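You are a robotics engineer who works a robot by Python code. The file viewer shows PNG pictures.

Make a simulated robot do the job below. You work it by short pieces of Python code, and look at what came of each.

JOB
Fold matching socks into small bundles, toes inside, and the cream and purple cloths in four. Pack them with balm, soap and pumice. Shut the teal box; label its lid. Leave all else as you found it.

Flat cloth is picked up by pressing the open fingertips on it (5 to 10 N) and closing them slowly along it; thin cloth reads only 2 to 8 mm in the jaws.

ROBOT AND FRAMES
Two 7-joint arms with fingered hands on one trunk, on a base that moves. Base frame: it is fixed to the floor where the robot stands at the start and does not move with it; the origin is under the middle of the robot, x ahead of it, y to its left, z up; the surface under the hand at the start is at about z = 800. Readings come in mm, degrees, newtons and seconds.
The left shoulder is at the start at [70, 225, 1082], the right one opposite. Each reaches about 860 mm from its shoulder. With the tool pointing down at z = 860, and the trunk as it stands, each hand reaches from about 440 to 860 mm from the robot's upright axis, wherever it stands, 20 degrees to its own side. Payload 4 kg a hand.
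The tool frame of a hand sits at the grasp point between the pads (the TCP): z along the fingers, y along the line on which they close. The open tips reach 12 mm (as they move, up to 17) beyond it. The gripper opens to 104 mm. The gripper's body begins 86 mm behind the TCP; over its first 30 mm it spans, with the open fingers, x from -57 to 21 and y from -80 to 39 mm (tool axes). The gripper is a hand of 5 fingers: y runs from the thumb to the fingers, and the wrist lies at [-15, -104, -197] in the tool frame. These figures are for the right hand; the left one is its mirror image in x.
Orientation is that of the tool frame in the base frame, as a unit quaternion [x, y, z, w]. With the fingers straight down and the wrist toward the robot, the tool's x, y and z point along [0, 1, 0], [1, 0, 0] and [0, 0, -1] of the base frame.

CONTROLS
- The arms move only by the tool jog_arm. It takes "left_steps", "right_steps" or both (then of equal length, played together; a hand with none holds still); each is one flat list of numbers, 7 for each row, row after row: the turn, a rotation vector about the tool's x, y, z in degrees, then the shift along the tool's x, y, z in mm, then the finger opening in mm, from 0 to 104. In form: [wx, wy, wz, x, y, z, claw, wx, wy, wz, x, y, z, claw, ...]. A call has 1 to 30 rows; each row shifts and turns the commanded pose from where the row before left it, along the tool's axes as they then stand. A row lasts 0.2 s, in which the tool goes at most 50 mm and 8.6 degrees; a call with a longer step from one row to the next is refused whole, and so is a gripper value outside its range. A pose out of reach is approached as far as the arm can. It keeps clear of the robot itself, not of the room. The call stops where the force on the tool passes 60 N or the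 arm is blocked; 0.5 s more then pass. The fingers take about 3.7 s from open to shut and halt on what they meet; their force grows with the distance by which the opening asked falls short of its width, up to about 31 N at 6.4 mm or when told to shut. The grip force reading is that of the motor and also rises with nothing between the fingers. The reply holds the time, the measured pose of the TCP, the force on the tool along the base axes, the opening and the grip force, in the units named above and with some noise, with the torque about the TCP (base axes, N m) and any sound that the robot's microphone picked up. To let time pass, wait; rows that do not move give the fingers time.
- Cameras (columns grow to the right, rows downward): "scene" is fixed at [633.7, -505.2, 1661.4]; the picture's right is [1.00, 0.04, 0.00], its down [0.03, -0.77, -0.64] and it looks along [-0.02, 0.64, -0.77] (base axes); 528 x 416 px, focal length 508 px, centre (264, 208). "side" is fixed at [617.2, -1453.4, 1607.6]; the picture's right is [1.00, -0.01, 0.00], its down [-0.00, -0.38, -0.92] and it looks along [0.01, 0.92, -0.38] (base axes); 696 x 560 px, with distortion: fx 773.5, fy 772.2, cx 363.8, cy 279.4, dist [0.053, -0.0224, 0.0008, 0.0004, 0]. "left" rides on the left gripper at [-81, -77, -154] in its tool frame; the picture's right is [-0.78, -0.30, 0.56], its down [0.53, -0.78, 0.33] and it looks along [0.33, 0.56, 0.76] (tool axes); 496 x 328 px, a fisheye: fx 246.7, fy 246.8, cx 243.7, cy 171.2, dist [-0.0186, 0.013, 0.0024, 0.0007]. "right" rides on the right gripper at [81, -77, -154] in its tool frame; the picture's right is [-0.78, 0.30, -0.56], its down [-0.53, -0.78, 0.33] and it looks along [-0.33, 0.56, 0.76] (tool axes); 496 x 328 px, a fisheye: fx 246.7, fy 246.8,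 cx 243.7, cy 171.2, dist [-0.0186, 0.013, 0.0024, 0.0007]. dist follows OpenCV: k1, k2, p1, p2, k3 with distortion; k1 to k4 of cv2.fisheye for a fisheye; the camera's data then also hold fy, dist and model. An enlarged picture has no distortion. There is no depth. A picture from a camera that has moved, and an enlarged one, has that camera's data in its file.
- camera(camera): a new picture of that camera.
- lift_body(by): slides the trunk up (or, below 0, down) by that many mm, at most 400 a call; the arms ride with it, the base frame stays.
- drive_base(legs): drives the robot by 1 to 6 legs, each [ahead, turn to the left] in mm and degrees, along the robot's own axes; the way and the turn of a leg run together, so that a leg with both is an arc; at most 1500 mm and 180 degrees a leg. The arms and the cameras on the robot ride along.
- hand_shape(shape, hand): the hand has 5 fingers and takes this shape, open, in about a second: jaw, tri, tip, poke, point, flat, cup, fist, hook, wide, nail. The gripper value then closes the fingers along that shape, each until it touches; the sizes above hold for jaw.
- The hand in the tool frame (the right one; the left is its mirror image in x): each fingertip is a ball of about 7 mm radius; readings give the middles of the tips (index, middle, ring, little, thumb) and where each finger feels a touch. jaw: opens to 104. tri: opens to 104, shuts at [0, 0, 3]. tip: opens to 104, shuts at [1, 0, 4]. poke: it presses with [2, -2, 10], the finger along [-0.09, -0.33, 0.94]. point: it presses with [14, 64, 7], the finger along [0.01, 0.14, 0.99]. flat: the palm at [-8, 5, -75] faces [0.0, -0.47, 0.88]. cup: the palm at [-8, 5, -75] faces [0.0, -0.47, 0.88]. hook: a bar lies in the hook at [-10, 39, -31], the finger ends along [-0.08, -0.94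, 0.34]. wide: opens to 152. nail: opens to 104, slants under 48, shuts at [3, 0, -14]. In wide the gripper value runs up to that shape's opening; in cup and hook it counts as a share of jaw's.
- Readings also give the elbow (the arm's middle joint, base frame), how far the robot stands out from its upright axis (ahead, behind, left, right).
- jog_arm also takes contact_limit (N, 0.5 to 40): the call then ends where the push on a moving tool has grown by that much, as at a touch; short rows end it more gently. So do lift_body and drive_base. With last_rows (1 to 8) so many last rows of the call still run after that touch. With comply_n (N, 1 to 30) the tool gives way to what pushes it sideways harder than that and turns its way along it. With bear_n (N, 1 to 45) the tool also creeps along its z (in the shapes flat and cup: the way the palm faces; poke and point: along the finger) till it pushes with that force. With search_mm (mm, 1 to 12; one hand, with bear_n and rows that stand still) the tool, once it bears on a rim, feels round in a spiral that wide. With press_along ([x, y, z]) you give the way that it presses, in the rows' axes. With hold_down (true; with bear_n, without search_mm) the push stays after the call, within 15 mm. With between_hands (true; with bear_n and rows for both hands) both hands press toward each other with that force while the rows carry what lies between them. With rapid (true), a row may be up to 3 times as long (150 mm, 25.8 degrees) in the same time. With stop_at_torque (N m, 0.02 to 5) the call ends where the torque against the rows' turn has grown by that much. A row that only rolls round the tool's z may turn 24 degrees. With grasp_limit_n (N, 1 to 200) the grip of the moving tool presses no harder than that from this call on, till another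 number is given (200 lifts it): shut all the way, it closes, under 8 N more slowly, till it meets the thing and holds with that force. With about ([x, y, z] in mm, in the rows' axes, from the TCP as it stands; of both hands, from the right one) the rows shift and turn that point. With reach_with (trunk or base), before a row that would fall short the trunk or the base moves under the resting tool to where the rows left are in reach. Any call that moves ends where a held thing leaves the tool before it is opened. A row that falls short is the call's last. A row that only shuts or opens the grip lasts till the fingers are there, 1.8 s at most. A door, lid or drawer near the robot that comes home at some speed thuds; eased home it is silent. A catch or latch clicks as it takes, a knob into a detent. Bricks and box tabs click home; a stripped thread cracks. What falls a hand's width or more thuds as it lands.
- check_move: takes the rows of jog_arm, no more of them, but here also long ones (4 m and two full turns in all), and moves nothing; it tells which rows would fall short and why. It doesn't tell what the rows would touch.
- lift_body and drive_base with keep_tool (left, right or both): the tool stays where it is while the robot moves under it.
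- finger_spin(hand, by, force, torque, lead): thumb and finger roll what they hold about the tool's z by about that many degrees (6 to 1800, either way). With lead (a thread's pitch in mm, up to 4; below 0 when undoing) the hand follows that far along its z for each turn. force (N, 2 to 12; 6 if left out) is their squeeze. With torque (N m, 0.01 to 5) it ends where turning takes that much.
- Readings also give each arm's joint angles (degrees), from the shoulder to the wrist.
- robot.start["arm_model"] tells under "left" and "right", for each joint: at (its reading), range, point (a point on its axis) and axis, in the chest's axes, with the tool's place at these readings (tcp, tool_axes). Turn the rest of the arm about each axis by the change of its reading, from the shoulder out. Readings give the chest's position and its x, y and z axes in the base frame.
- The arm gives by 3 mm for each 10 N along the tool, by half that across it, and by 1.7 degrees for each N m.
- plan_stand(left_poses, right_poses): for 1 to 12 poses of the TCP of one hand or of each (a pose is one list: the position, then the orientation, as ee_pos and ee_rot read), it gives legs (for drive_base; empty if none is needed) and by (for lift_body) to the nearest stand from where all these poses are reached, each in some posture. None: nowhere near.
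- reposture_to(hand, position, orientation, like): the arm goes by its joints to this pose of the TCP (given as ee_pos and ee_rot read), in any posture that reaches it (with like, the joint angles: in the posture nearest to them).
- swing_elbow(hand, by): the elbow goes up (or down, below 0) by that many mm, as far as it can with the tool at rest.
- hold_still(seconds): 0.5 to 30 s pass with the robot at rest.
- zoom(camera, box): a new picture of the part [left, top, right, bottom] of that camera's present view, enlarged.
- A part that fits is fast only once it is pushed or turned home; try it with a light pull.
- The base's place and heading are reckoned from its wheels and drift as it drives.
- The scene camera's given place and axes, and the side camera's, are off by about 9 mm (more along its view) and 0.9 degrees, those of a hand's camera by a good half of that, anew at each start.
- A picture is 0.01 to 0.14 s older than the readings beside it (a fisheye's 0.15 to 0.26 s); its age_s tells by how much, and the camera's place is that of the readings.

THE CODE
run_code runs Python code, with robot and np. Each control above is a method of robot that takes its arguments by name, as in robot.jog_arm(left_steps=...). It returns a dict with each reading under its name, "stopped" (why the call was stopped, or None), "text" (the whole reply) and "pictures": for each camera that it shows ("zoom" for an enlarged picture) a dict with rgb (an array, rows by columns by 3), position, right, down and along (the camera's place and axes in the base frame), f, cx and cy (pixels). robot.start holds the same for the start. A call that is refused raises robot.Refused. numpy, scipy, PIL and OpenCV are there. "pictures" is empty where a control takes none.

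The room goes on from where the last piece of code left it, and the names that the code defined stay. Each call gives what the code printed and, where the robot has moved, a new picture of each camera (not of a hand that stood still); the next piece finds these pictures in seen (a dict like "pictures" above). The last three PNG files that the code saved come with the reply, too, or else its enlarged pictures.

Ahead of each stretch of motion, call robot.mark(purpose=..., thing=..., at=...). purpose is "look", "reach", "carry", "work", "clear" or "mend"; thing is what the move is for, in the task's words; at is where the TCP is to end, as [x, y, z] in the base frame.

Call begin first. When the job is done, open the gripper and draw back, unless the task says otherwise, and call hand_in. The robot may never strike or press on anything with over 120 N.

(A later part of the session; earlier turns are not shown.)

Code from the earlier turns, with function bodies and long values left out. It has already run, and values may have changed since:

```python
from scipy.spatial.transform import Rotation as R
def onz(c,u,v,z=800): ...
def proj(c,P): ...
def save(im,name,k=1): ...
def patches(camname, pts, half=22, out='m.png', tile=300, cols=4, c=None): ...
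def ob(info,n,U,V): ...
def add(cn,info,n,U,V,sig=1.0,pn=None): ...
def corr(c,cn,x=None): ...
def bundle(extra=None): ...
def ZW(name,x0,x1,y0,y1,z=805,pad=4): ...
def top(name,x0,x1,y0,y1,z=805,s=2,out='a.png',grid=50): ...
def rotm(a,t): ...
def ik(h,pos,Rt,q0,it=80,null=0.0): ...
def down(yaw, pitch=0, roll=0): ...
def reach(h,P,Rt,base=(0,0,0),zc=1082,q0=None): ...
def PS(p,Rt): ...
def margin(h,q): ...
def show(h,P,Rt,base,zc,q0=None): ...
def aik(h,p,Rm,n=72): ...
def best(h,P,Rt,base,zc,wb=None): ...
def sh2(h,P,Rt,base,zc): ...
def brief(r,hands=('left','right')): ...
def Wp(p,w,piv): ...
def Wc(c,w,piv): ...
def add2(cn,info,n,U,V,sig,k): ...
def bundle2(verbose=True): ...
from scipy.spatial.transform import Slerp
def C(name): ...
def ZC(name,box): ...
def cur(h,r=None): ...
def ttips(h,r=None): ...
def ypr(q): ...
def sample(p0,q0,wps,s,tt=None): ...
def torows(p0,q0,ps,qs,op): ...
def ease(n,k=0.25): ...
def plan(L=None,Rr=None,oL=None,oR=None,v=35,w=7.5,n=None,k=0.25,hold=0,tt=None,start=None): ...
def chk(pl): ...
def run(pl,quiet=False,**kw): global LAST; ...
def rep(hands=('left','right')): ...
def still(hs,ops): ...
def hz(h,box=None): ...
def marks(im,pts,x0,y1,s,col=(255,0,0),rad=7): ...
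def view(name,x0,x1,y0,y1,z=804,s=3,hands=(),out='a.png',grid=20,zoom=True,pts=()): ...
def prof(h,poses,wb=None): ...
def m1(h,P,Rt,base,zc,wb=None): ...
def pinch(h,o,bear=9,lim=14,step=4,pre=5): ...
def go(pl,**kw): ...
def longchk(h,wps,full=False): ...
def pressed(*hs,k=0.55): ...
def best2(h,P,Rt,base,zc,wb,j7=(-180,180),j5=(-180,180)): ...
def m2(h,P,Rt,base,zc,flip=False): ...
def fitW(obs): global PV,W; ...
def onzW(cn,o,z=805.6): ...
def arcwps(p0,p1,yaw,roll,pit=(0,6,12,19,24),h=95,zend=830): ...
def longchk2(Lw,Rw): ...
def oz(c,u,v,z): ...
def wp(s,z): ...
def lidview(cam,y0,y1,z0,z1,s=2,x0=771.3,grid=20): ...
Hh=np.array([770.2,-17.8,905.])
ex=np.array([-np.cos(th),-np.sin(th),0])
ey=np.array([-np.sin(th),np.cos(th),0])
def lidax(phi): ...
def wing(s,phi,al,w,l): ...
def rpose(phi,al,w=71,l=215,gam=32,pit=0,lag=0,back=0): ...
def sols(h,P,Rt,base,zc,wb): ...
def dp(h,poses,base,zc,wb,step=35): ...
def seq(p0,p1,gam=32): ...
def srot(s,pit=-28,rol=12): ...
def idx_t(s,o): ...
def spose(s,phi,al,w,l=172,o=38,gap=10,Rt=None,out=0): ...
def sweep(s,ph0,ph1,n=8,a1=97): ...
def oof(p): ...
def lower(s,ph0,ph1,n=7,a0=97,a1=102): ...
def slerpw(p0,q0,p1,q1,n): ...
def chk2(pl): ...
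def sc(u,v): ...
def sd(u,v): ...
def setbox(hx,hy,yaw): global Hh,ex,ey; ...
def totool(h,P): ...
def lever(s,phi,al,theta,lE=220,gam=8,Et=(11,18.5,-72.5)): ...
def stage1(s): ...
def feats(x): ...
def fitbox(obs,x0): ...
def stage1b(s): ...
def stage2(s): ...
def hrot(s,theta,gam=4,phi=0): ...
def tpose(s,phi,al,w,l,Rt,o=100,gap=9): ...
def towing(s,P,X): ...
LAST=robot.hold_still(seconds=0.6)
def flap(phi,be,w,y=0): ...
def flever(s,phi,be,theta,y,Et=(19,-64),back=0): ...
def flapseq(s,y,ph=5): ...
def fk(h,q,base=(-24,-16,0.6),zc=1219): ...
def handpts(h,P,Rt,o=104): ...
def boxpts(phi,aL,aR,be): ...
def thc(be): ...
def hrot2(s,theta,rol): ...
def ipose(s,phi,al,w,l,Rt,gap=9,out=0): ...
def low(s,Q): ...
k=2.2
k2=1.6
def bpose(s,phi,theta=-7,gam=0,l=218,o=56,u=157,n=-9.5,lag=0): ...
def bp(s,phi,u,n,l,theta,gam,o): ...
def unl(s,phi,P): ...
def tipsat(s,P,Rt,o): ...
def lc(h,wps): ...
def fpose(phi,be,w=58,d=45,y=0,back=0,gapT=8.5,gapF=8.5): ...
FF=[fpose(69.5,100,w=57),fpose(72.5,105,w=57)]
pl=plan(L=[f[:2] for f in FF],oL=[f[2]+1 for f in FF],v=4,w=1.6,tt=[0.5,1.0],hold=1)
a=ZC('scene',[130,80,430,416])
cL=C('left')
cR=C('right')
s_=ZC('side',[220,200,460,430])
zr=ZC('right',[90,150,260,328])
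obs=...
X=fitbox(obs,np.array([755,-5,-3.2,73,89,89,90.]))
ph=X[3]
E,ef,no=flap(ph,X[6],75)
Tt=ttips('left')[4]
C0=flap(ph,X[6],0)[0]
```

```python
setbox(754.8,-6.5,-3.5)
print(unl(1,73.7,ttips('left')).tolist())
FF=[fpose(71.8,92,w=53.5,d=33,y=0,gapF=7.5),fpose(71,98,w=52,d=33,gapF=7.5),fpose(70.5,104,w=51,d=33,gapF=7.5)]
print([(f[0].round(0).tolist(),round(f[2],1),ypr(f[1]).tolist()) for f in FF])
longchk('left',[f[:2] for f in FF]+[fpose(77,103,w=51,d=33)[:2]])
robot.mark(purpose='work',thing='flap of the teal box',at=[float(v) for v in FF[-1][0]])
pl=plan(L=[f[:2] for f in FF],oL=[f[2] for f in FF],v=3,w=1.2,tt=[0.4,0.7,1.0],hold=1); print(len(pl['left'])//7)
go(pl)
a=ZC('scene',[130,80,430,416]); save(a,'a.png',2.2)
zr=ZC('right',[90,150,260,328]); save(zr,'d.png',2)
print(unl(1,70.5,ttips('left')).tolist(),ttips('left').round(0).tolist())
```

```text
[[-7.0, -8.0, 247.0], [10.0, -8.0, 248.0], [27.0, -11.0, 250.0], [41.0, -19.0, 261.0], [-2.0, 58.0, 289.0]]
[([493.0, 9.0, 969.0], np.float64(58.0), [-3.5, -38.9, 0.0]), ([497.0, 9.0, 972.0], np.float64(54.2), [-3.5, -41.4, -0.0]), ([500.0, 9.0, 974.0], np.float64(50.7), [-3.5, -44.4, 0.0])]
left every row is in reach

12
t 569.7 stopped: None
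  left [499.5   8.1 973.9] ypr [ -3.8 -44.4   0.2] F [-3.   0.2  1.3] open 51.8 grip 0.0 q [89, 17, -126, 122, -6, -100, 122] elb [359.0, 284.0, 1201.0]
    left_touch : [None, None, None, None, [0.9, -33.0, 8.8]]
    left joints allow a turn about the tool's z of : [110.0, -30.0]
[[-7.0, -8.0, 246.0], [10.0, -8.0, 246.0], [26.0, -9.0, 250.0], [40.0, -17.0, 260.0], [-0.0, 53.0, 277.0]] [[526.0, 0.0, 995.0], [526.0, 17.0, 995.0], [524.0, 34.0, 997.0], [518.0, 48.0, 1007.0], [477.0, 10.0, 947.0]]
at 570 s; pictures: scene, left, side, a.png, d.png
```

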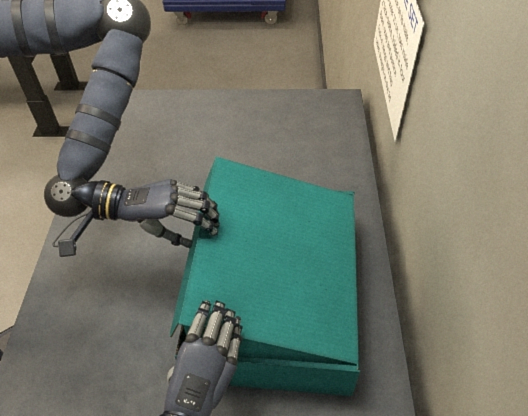

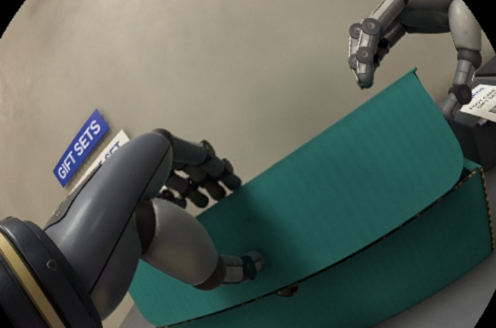

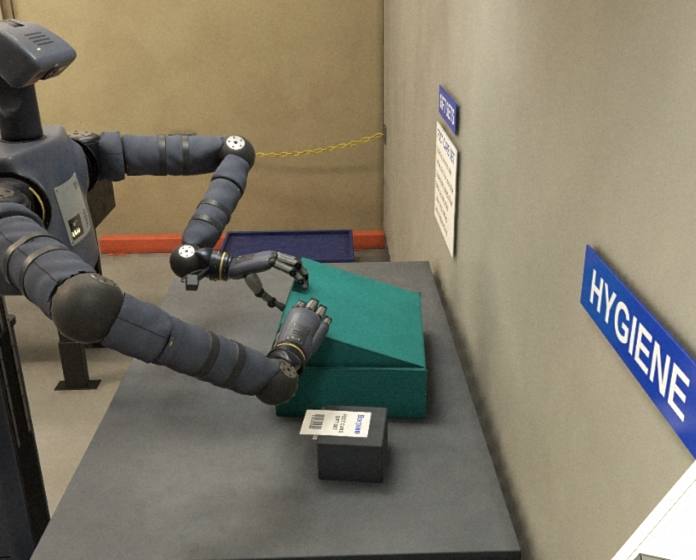

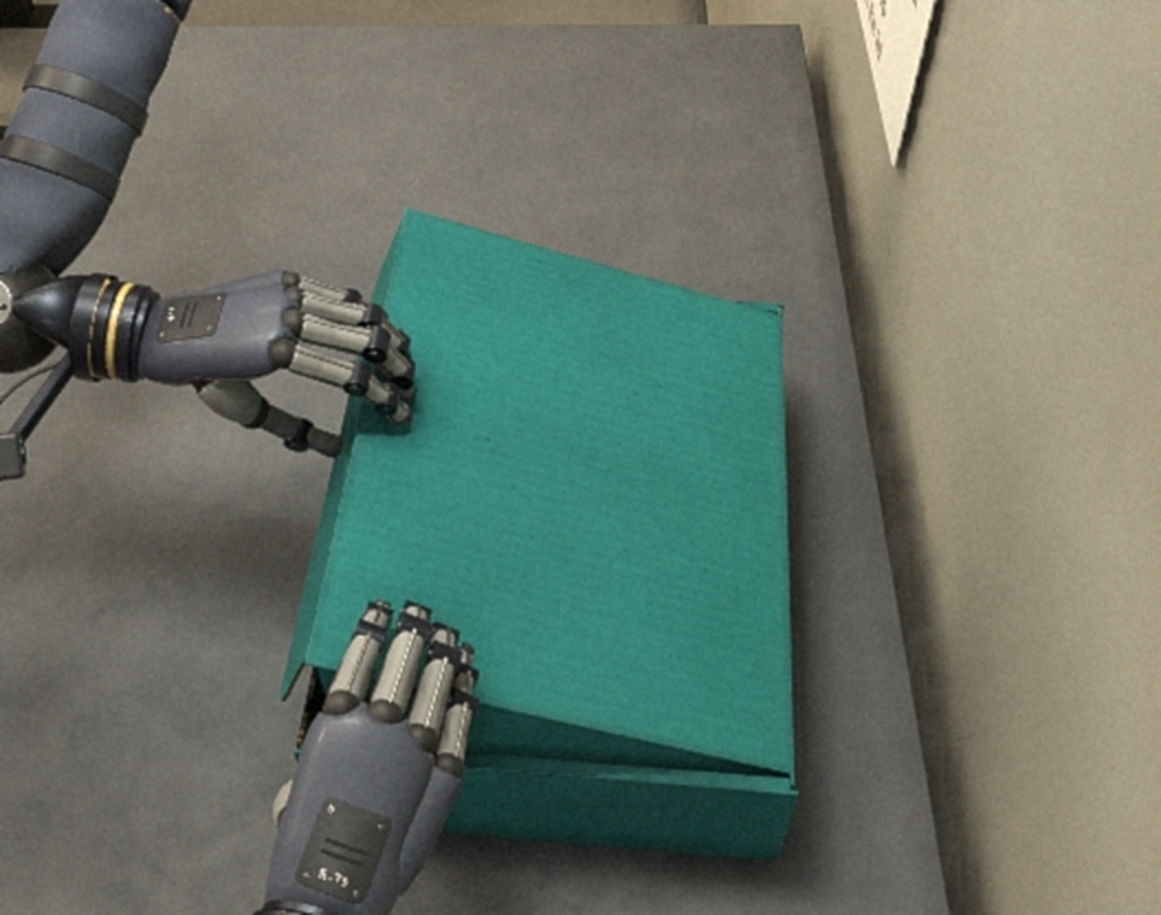

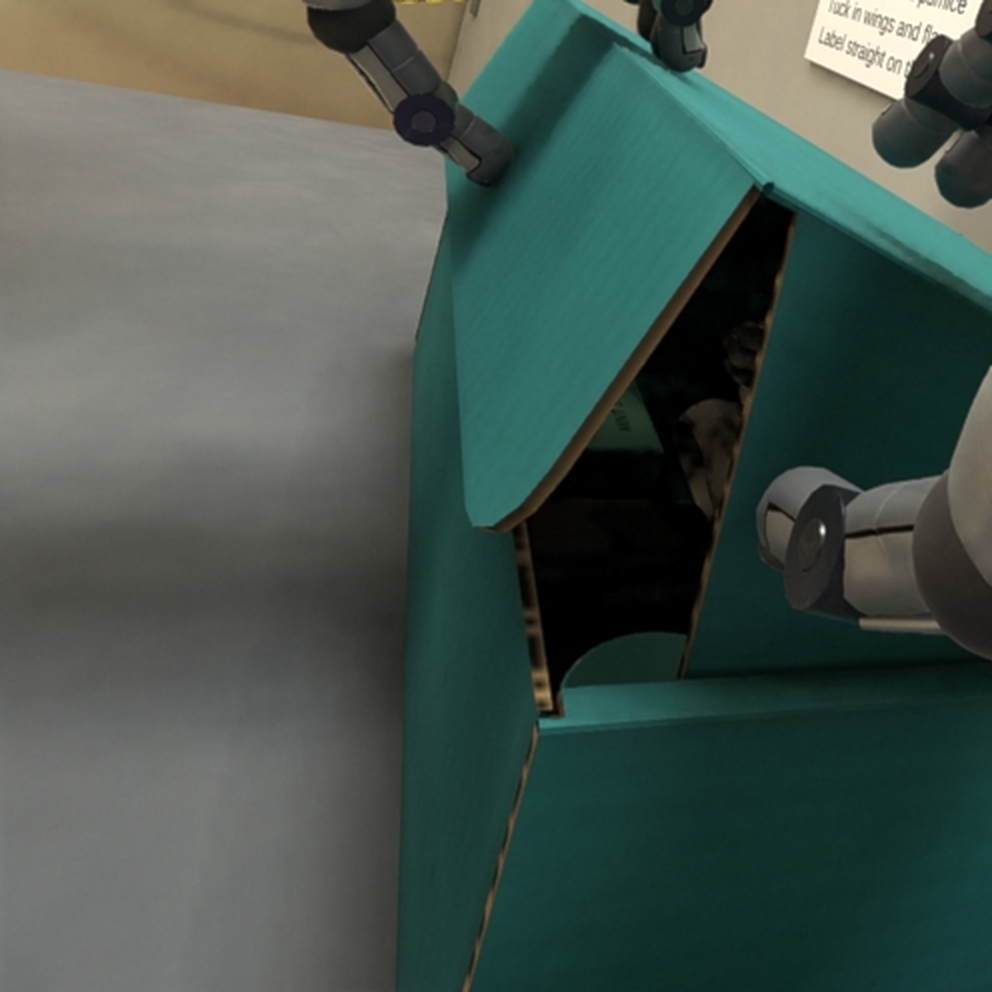

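```python
s_=ZC('side',[220,200,460,430]); save(s_,'b.png',1.6)
cL=C('left'); cR=C('right'); save(np.hstack([cL['rgb'],cR['rgb']]),'c.png',1.6)
obs=[(a,294/k,755/k,'frt'),(a,779/k,859/k,'brb'),(a,798/k,792/k,'hR'),(a,307/k,666/k,'cR'),(a,407/k,210/k,'cL'),
(cL,416,69,'cR'),(cL,484,167,'frt'),(zr,768/2,188/2,'cR'),(zr,538/2,724/2,'frt'),(zr,466/2,490/2,'fR')]
X=fitbox(obs,np.array([770,-5,-3.2,71,89,89,85.]))
ph=X[3]
print(unl(1,ph,ttips('left')).tolist(),unl(-1,ph,ttips('right')).tolist())
E,ef,no=flap(ph,X[6],75); print('tip',(E-Hh)@ex,E[2]); Tt=ttips('left')[4]; C0=flap(ph,X[6],0)[0]; print('thumb w',(Tt-C0)@ef,'gap',(Tt-C0)@no)
print(LAST['left_fingertips'],LAST['left_ft_torque'])
```

```text
[766.4  -6.   -3.   72.   89.   89.   82.7] res [1.1 4.6 2.9 2.7 3.1 2.7 2.  1.8 2.4 1.2]
[[-6.0, -11.0, 256.0], [11.0, -11.0, 257.0], [27.0, -12.0, 260.0], [41.0, -20.0, 270.0], [1.0, 49.0, 289.0]] [[146.0, -23.0, 249.0], [148.0, -22.0, 232.0], [154.0, -23.0, 217.0], [165.0, -33.0, 203.0], [186.0, 40.0, 250.0]]
tip 298.30578770190715 923.6784136380068
thumb w 50.25269797668302 gap 2.8297117004038888
[[-6.2, 33.7, 4.1], [10.8, 33.3, 3.5], [27.6, 32.3, 0.0], [41.5, 34.9, -12.4], [0.6, -35.1, 2.9]] [0.25, -0.07, 0.24]
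at 570 s; pictures: b.png, c.png
```

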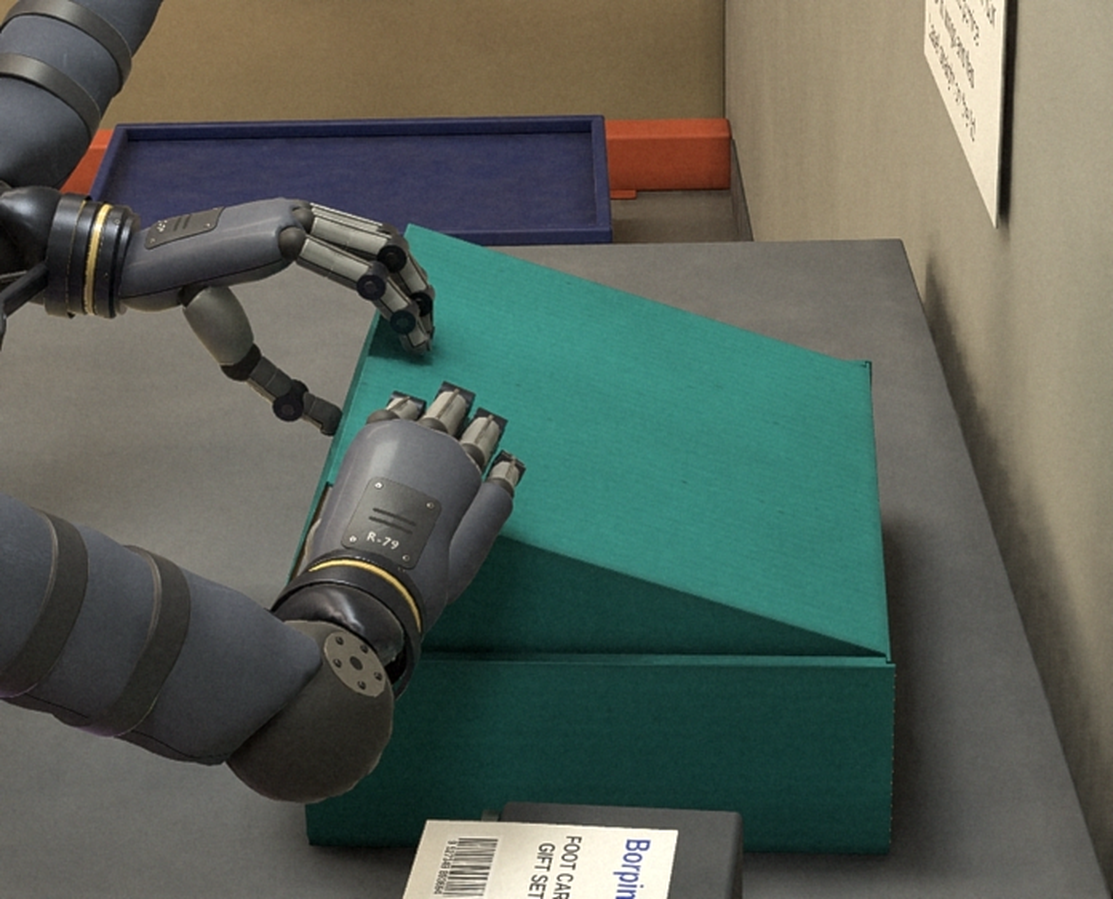

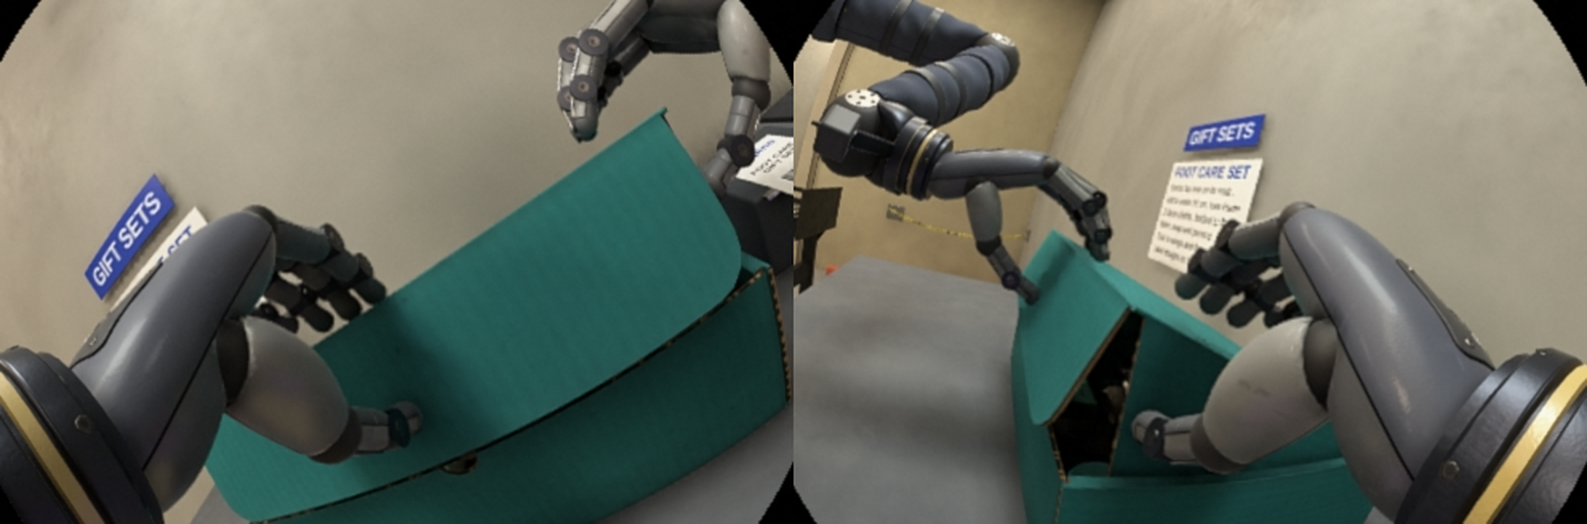

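```python
for uv in ((545,724),(760,706),(985,690),(565,686),(985,663)): print(uv,np.round(onz(zr,uv[0]/2,uv[1]/2,905),1))
for uv in ((294,755),(798,792),(600,778),(783,307)): print(uv,np.round(onz(a,uv[0]/k,uv[1]/k,905),1))
setbox(769.5,-8,-3.7)
def rimp(u,dz,l=190,theta=-44,o=16,gam=3): return bp(-1,90,u,-dz,l,theta,gam,o)
R1=(cur('right')[0]+np.array([8,-50,-4]),Slerp([0,1],R.concatenate([cur('right')[1],rimp(181,20)[1]]))(0.45))
RW=[R1,rimp(194,45),rimp(182,17)]
longchk('right',RW+[rimp(181,3)])
ss=np.linspace(0,1,15); ps,qs,t=sample(*cur('right'),RW,ss); bpn=boxpts(72,89,89,83)
for i,u_ in enumerate(ss):
    H_=handpts('right',ps[i],qs[i],o=np.interp(u_,[0,0.8],[59,16])); print(np.linalg.norm(H_[:,None]-bpn[None],axis=2).min(1).round(0)[:6],unl(-1,90,H_[[0,3,8]]).tolist())
```

```text
(545, 724) [ 472.5 -173.2  905. ]
(760, 706) [ 508.9 -174.9  905. ]
(985, 690) [ 556.1 -177.9  905. ]
(565, 686) [ 477.1 -165.6  905. ]
(985, 663) [ 561. -171.  905.]
(294, 755) [ 474.2 -175.5  905. ]
(798, 792) [ 759.3 -189.2  905. ]
(600, 778) [ 648.9 -184.2  905. ]
(783, 307) [780.  174.6 905. ]
right every row is in reach

[23. 24. 32. 19. 56. 63.] [[148.0, -98.0, 232.0], [189.0, -40.0, 252.0], [245.0, -68.0, 250.0]]
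[21. 23. 36. 33. 57. 68.] [[163.0, -96.0, 232.0], [203.0, -41.0, 249.0], [260.0, -68.0, 248.0]]
[19. 26. 45. 45. 61. 75.] [[177.0, -94.0, 232.0], [216.0, -42.0, 245.0], [273.0, -69.0, 245.0]]
[24. 33. 53. 56. 65. 81.] [[188.0, -92.0, 231.0], [226.0, -43.0, 241.0], [284.0, -69.0, 242.0]]
[30. 38. 59. 63. 69. 85.] [[196.0, -89.0, 230.0], [233.0, -43.0, 237.0], [291.0, -69.0, 239.0]]
[33. 41. 62. 65. 70. 87.] [[201.0, -86.0, 229.0], [235.0, -43.0, 234.0], [295.0, -69.0, 235.0]]
[32. 40. 61. 64. 68. 86.] [[201.0, -82.0, 226.0], [234.0, -43.0, 228.0], [294.0, -68.0, 231.0]]
[31. 39. 60. 62. 64. 84.] [[201.0, -77.0, 218.0], [232.0, -41.0, 219.0], [293.0, -65.0, 221.0]]
[29. 36. 57. 58. 60. 81.] [[199.0, -70.0, 209.0], [229.0, -37.0, 207.0], [290.0, -61.0, 210.0]]
[27. 32. 53. 55. 55. 76.] [[197.0, -62.0, 199.0], [225.0, -33.0, 196.0], [287.0, -56.0, 199.0]]
[26. 29. 49. 50. 49. 71.] [[195.0, -53.0, 192.0], [221.0, -28.0, 187.0], [284.0, -51.0, 190.0]]
[24. 27. 45. 46. 42. 64.] [[194.0, -44.0, 190.0], [217.0, -23.0, 184.0], [281.0, -45.0, 187.0]]
[21. 24. 40. 43. 35. 56.] [[191.0, -36.0, 190.0], [213.0, -15.0, 184.0], [278.0, -37.0, 187.0]]
[17. 20. 36. 39. 27. 47.] [[187.0, -27.0, 190.0], [209.0, -6.0, 184.0], [274.0, -28.0, 187.0]]
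[12. 15. 31. 35. 21. 38.] [[182.0, -17.0, 190.0], [205.0, 4.0, 184.0], [270.0, -18.0, 187.0]]
at 570 s; pictures: scene, side
```

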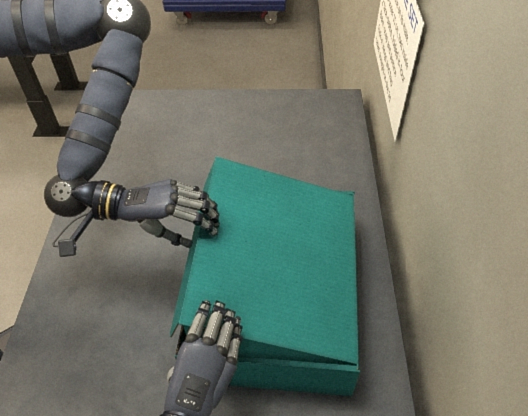

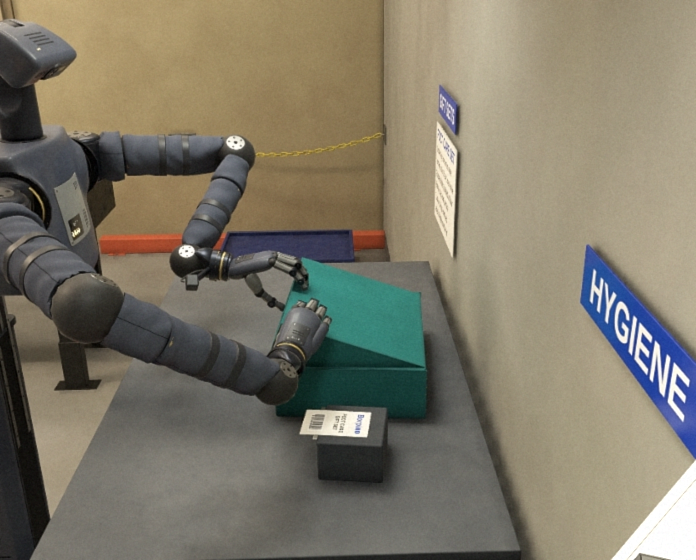

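```python
R1=(cur('right')[0]+np.array([8,-45,-4]),Slerp([0,1],R.concatenate([cur('right')[1],rimp(181,20)[1]]))(0.45))
RW=[R1,rimp(191,42),rimp(181.5,12)]
robot.mark(purpose='reach',thing='side wall of the teal box, to hold the box still',at=[float(v) for v in RW[-1][0]])
pl=plan(Rr=RW,oR=[36,20,20],v=14,w=4); print(len(pl['right'])//7)
go(pl); rep(['left'])
a=ZC('scene',[170,270,330,400]); save(a,'a.png',2)
zr=ZC('right',[130,110,330,300]); save(zr,'d.png',2)
print(unl(-1,90,ttips('right')).tolist())
```

```text
15
t 573.3 stopped: None
  right [ 573.9 -192.9  909.6] ypr [ 86.7 -46.2  -3.4] F [-2.7 -5.8  0.9] open 18.7 grip 0.0 q [77, 37, -122, 49, -156, -74, -128] elb [306.0, -435.0, 1149.0]
    left_touch : [None, None, None, None, [0.4, -33.4, 10.7]]
    right_touch : [None, [-11.0, 35.6, -0.4], None, None, None]
    right joints allow a turn about the tool's z of : [270.0, -40.0]
t 573.3 stopped: None
  left [499.7   8.  973.8] ypr [ -3.9 -44.4   0.2] F [-2.   1.3  1. ] open 51.5 grip 0.0 q [89, 17, -126, 121, -6, -100, 122] elb [359.0, 284.0, 1201.0]
    left_touch : [None, None, None, None, [0.4, -33.4, 10.7]]
    right_touch : [None, [-11.0, 35.6, -0.4], None, None, None]
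    right joints allow a turn about the tool's z of : [270.0, -40.0]
[[182.0, -14.0, 189.0], [184.0, -14.0, 172.0], [186.0, -17.0, 157.0], [195.0, -29.0, 142.0], [208.0, 11.0, 183.0]]
at 573 s; pictures: scene, right, side, a.png, d.png
```

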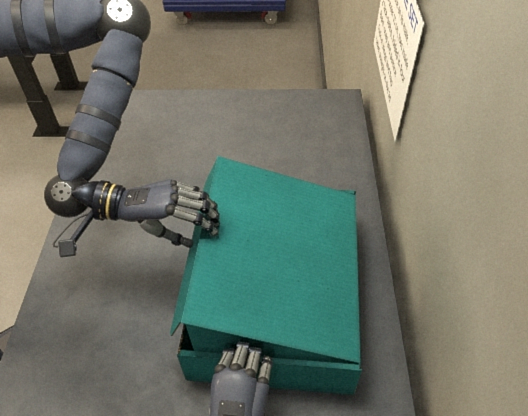

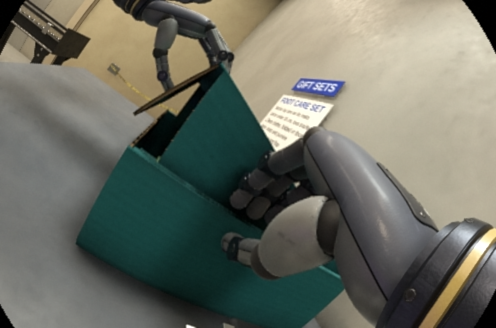

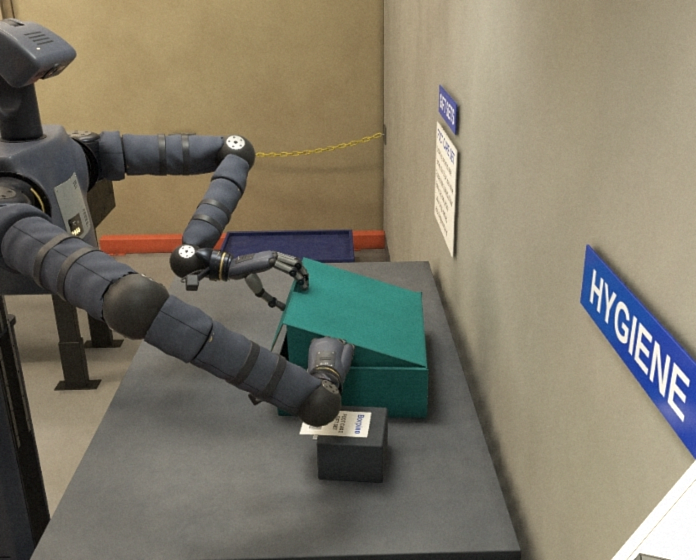

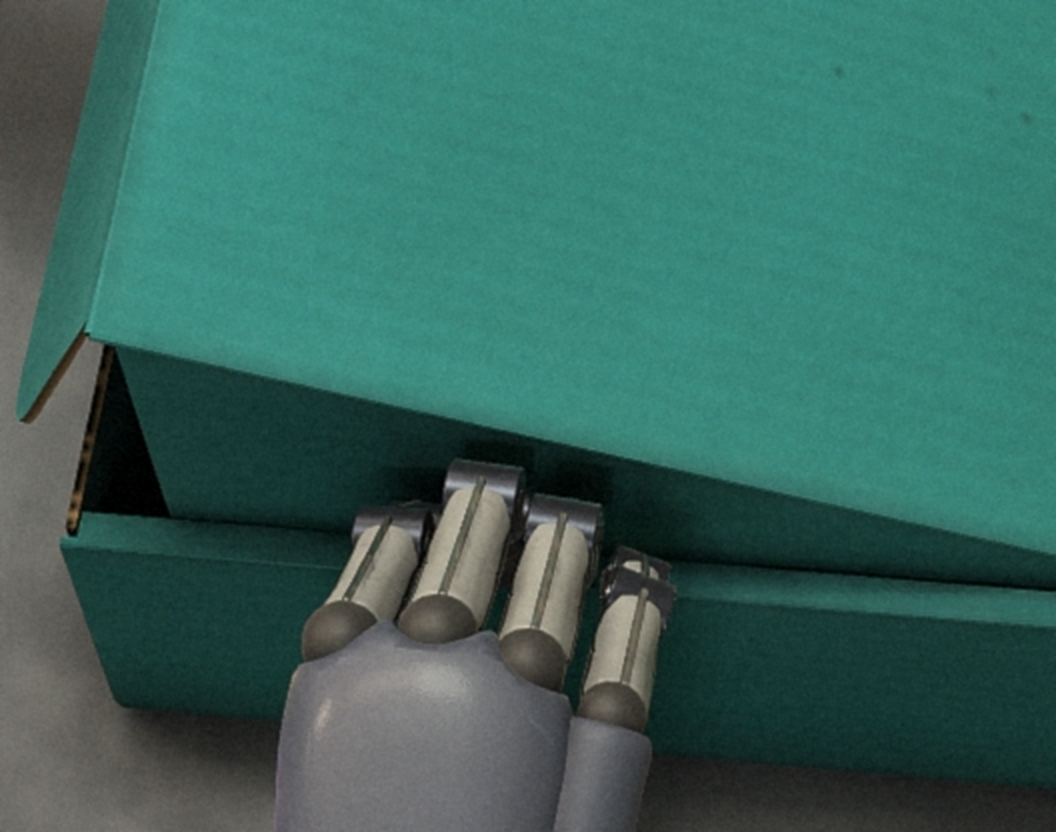

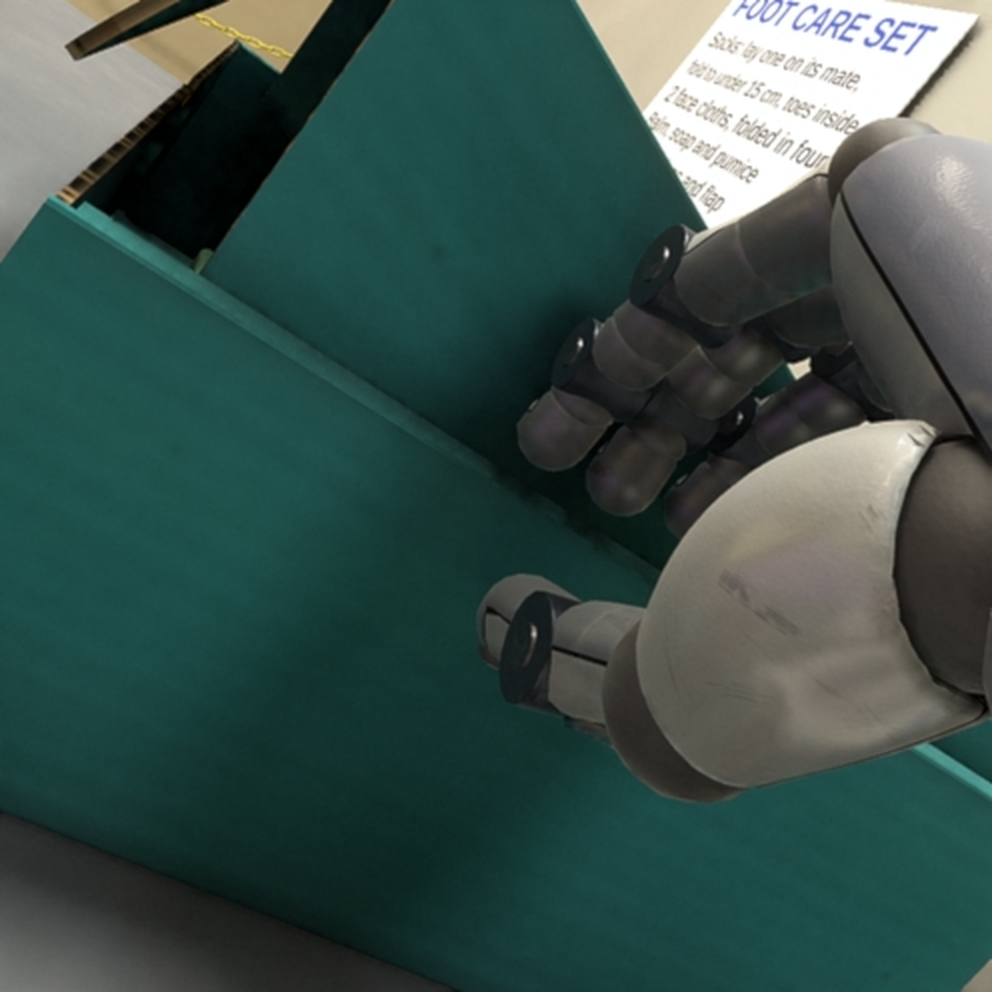

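```python
for uv in ((62,543),(340,567),(700,598),(1050,627),(85,512),(340,535),(700,562),(1050,591)):
    p_=onz(a,uv[0]/2,uv[1]/2,905); print(uv,p_.round(1),unl(-1,90,p_).tolist())
s_=ZC('scene',[130,80,430,416]); save(s_,'a.png',2.2)
print(LAST['right_fingertips'])
print(handpts('right',*cur('right'),o=19).round(0).tolist())
```

```text
(62, 543) [ 477.6 -171.6  905. ] [[182.0, 0.0, 281.0]]
(340, 567) [ 545.9 -175.8  905. ] [[182.0, 0.0, 212.0]]
(700, 598) [ 633.2 -181.1  905. ] [[182.0, 0.0, 125.0]]
(1050, 627) [ 716.8 -186.   905. ] [[181.0, 0.0, 41.0]]
(85, 512) [ 482.1 -163.5  905. ] [[174.0, 0.0, 277.0]]
(340, 535) [ 545.2 -167.6  905. ] [[174.0, 0.0, 214.0]]
(700, 562) [ 633.1 -172.1  905. ] [[173.0, 0.0, 126.0]]
(1050, 591) [ 717.3 -177.   905. ] [[172.0, 0.0, 41.0]]
[[6.3, 17.0, 3.7], [-11.2, 16.3, 3.7], [-26.7, 16.7, 1.2], [-41.8, 18.9, -12.7], [0.3, -18.7, 2.6]]
[[569.0, -179.0, 919.0], [602.0, -184.0, 923.0], [615.0, -201.0, 935.0], [573.0, -204.0, 896.0], [566.0, -188.0, 964.0], [611.0, -200.0, 973.0], [557.0, -233.0, 979.0], [615.0, -239.0, 976.0], [566.0, -267.0, 919.0], [475.0, -348.0, 957.0], [565.0, -407.0, 971.0]]
at 573 s; pictures: a.png
```

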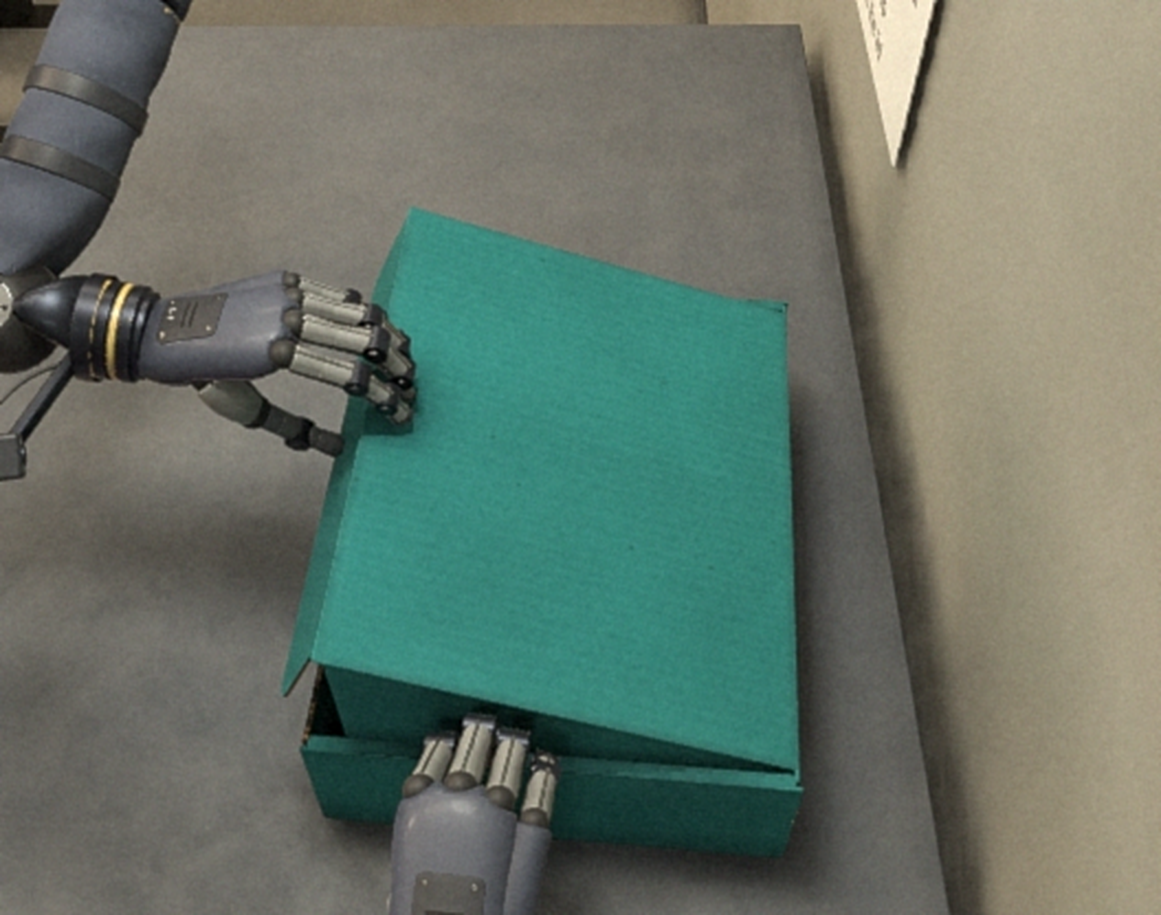

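```python
Wr=rimp(180,9.5,l=189,theta=-38,o=20,gam=8)
robot.mark(purpose='work',thing='side wall of the teal box, held down',at=[float(v) for v in Wr[0]-[0,0,4]])
pl=plan(Rr=[Wr],oR=20,n=3); go(pl)
F0r=np.array(LAST['right_contact_force'])
q_=cur('right')[1]; pa=[float(v) for v in q_.inv().apply([0,0,-1])]
run(still(['right'],[20]*6),bear_n=14,press_along=pa,hold_down=True); rep(['left'])
print(LAST['text'][:300])
print(unl(-1,90,ttips('right')).tolist())
zr=ZC('right',[130,110,330,300]); save(zr,'d.png',2)
a=ZC('scene',[130,80,430,416]); save(a,'a.png',2.2)
```

```text
t 574.3 stopped: None
  right [ 573.5 -188.6  903.3] ypr [ 86.1 -51.9  -7.7] F [-1.6 -3.2 -0.3] open 19.4 grip 0.1 q [73, 39, -118, 51, -152, -74, -135] elb [296.0, -441.0, 1131.0]
    left_touch : [None, None, None, None, [-0.3, -33.0, 10.2]]
    right_touch : [None, [-11.1, 36.9, -0.2], None, None, None]
    right joints allow a turn about the tool's z of : [70.0, -60.0]
t 576.1 stopped: None
  right [ 573.7 -187.9  899.1] ypr [ 86.8 -52.9  -8.5] F [-3.3 -3.6 14.1] open 20.2 grip 0.1 q [71, 37, -117, 48, -152, -76, -135] elb [298.0, -434.0, 1122.0]
    left_mean force : [-1.54, 1.03, 1.1]
    left_touch : [None, None, None, None, [-1.1, -34.2, 11.7]]
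    right_mean force : [-3.35, -4.16, 10.06]
    right_still pressing with : 14
    right_touch : [[7.6, 15.0, 8.0], [-8.5, 17.6, 11.8], None, None, None]
    right joints allow a turn about the tool's z of : [70.0, -40.0]
t 576.1 stopped: None
  left [498.2   8.5 974.8] ypr [ -3.8 -44.5   0.1] F [-1.1  0.9  1.2] open 51.5 grip 0.1 q [89, 17, -126, 121, -6, -100, 122] elb [359.0, 284.0, 1201.0]
    left_mean force : [-1.54, 1.03, 1.1]
    left_touch : [None, None, None, None, [-1.1, -34.2, 11.7]]
    right_mean force : [-3.35, -4.16, 10.06]
    right_still pressing with : 14
    right_touch : [[7.6, 15.0, 8.0], [-8.5, 17.6, 11.8], None, None, None]
    right joints allow a turn about the tool's z of : [70.0, -40.0]
time_s: 576.1
left_ee_pos: [494.3, -1.0, 974.8]
left_ee_rot: [0.676, 0.632, 0.259, 0.276]
left_contact_force: [-1.1, 0.9, 1.2]
left_mean force: [-1.54, 1.03, 1.1]
left_ft_torque: [0.27, -0.06, 0.22]
left_opening: 51.5
left_grasp_force: 0.1
left_shape: jaw
left_fingertips: [[-6.2, 33.7, 4.1], [10.8, 
[[177.0, -6.0, 188.0], [178.0, -8.0, 173.0], [184.0, -9.0, 157.0], [195.0, -20.0, 144.0], [201.0, 22.0, 184.0]]
at 576 s; pictures: scene, right, side, d.png, a.png
```

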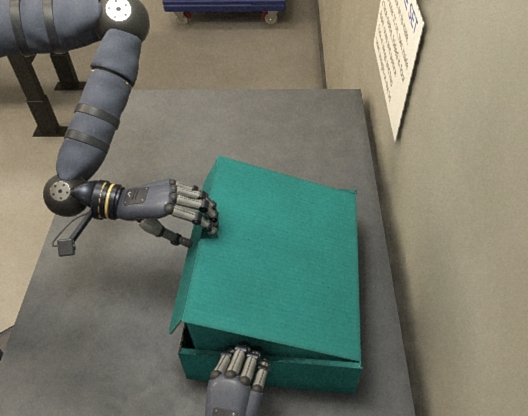

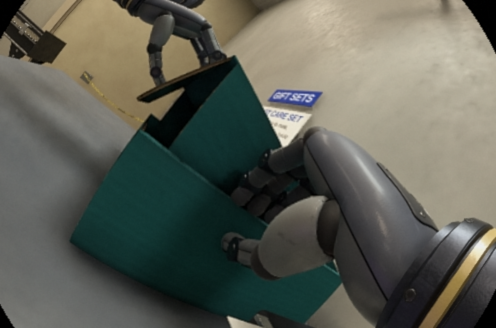

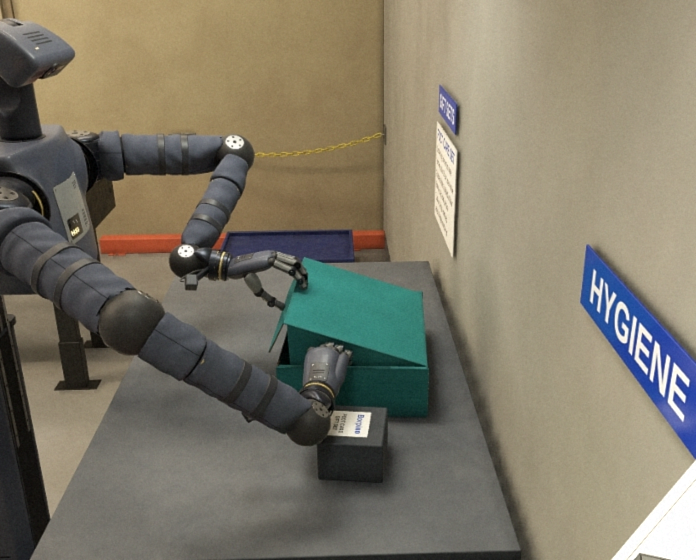

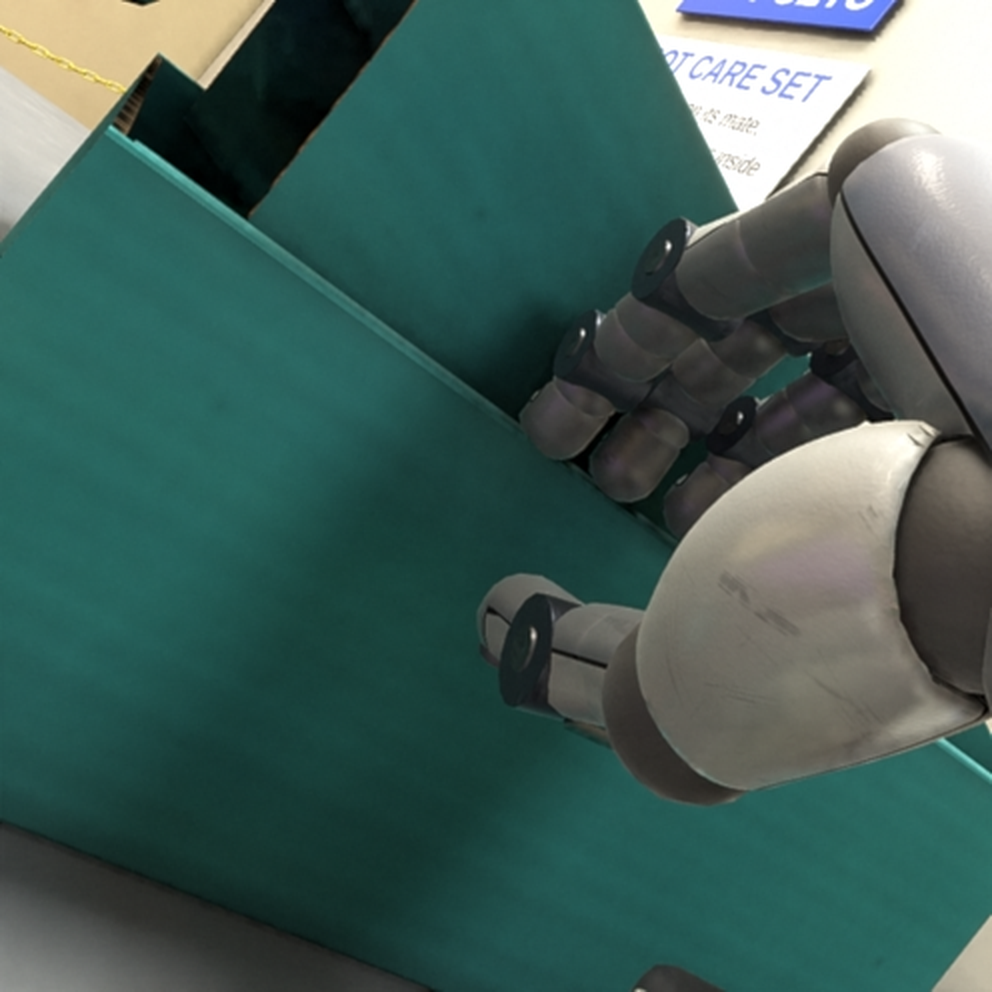

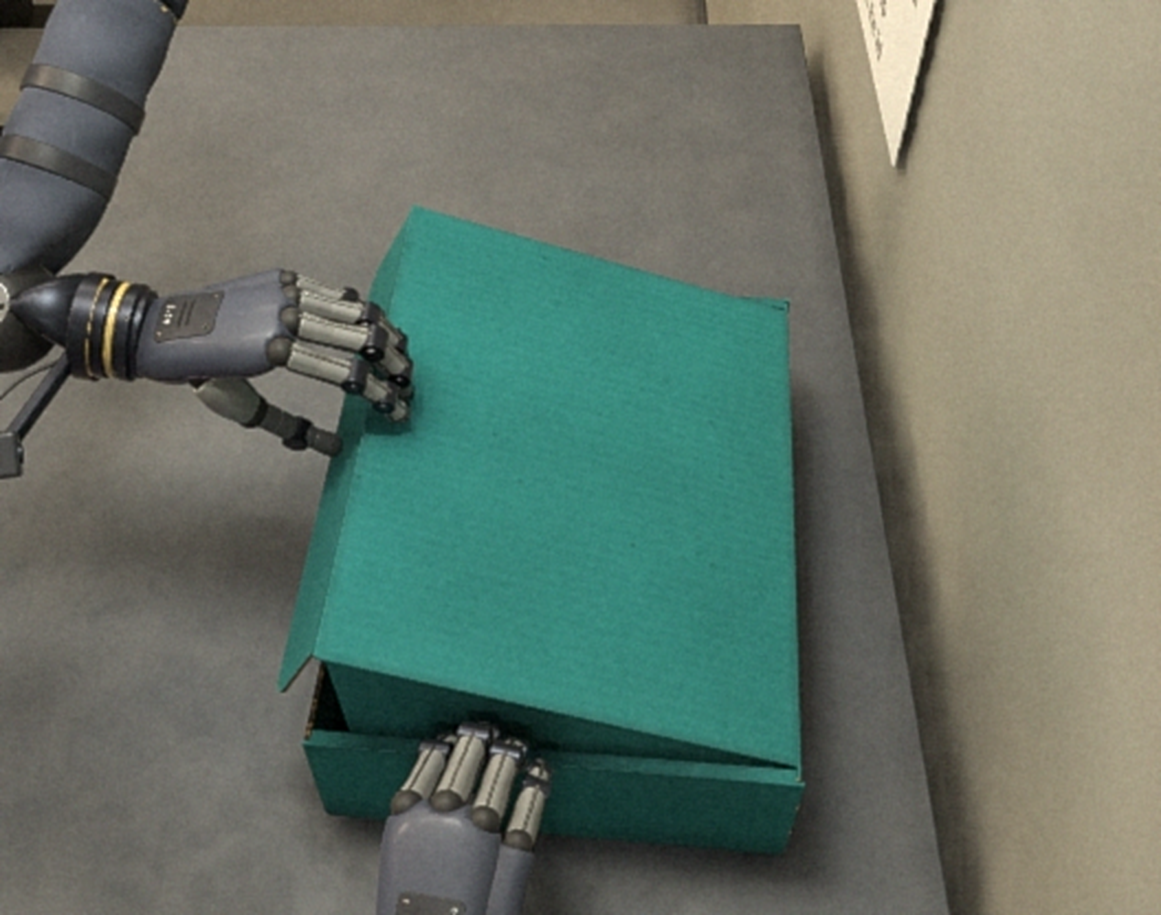

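```python
def dbox(new,ref=((248,751),(746,783),(735,300))):
    A_=np.array([onz(a,u/k,v/k,905)[:2] for u,v in ref]); B_=np.array([onz(a,u/k,v/k,905)[:2] for u,v in new])
    ca,cb=A_.mean(0),B_.mean(0); H_=(A_-ca).T@(B_-cb); th=np.arctan2(H_[0,1]-H_[1,0],H_[0,0]+H_[1,1]); Rm=np.array([[np.cos(th),-np.sin(th)],[np.sin(th),np.cos(th)]])
    h_=Rm@(np.array([739.9,-6])-ca)+cb; return h_[0],h_[1],-3.1+np.degrees(th)
bx=dbox(((304,745),(804,784),(789,300))); print(np.round(bx,1))
cL=C('left'); cR=C('right'); save(np.hstack([cL['rgb'],cR['rgb']]),'c.png',1.6)
setbox(*bx)
for nm,uv in (('cR',(315,657)),('cL',(415,206))):
    best=min(np.arange(66,78,0.1),key=lambda p:np.linalg.norm(proj(a,[Hh+280*lidax(p)[0]+(169 if nm=='cL' else -169)*ey])[0]-np.array(uv)/k)); print(nm,best,proj(a,[Hh+280*lidax(best)[0]+(169 if nm=='cL' else -169)*ey])[0]*k)
print(unl(1,71.3,ttips('left')).tolist())
```

```text
[775.2  -5.8  -4.1]
cR 73.49999999999957 [316.9 657.6]
cL 71.79999999999967 [420.7 208.2]
[[-12.0, -5.0, 266.0], [5.0, -5.0, 267.0], [22.0, -6.0, 271.0], [36.0, -14.0, 281.0], [-7.0, 53.0, 297.0]]
at 576 s; pictures: c.png
```

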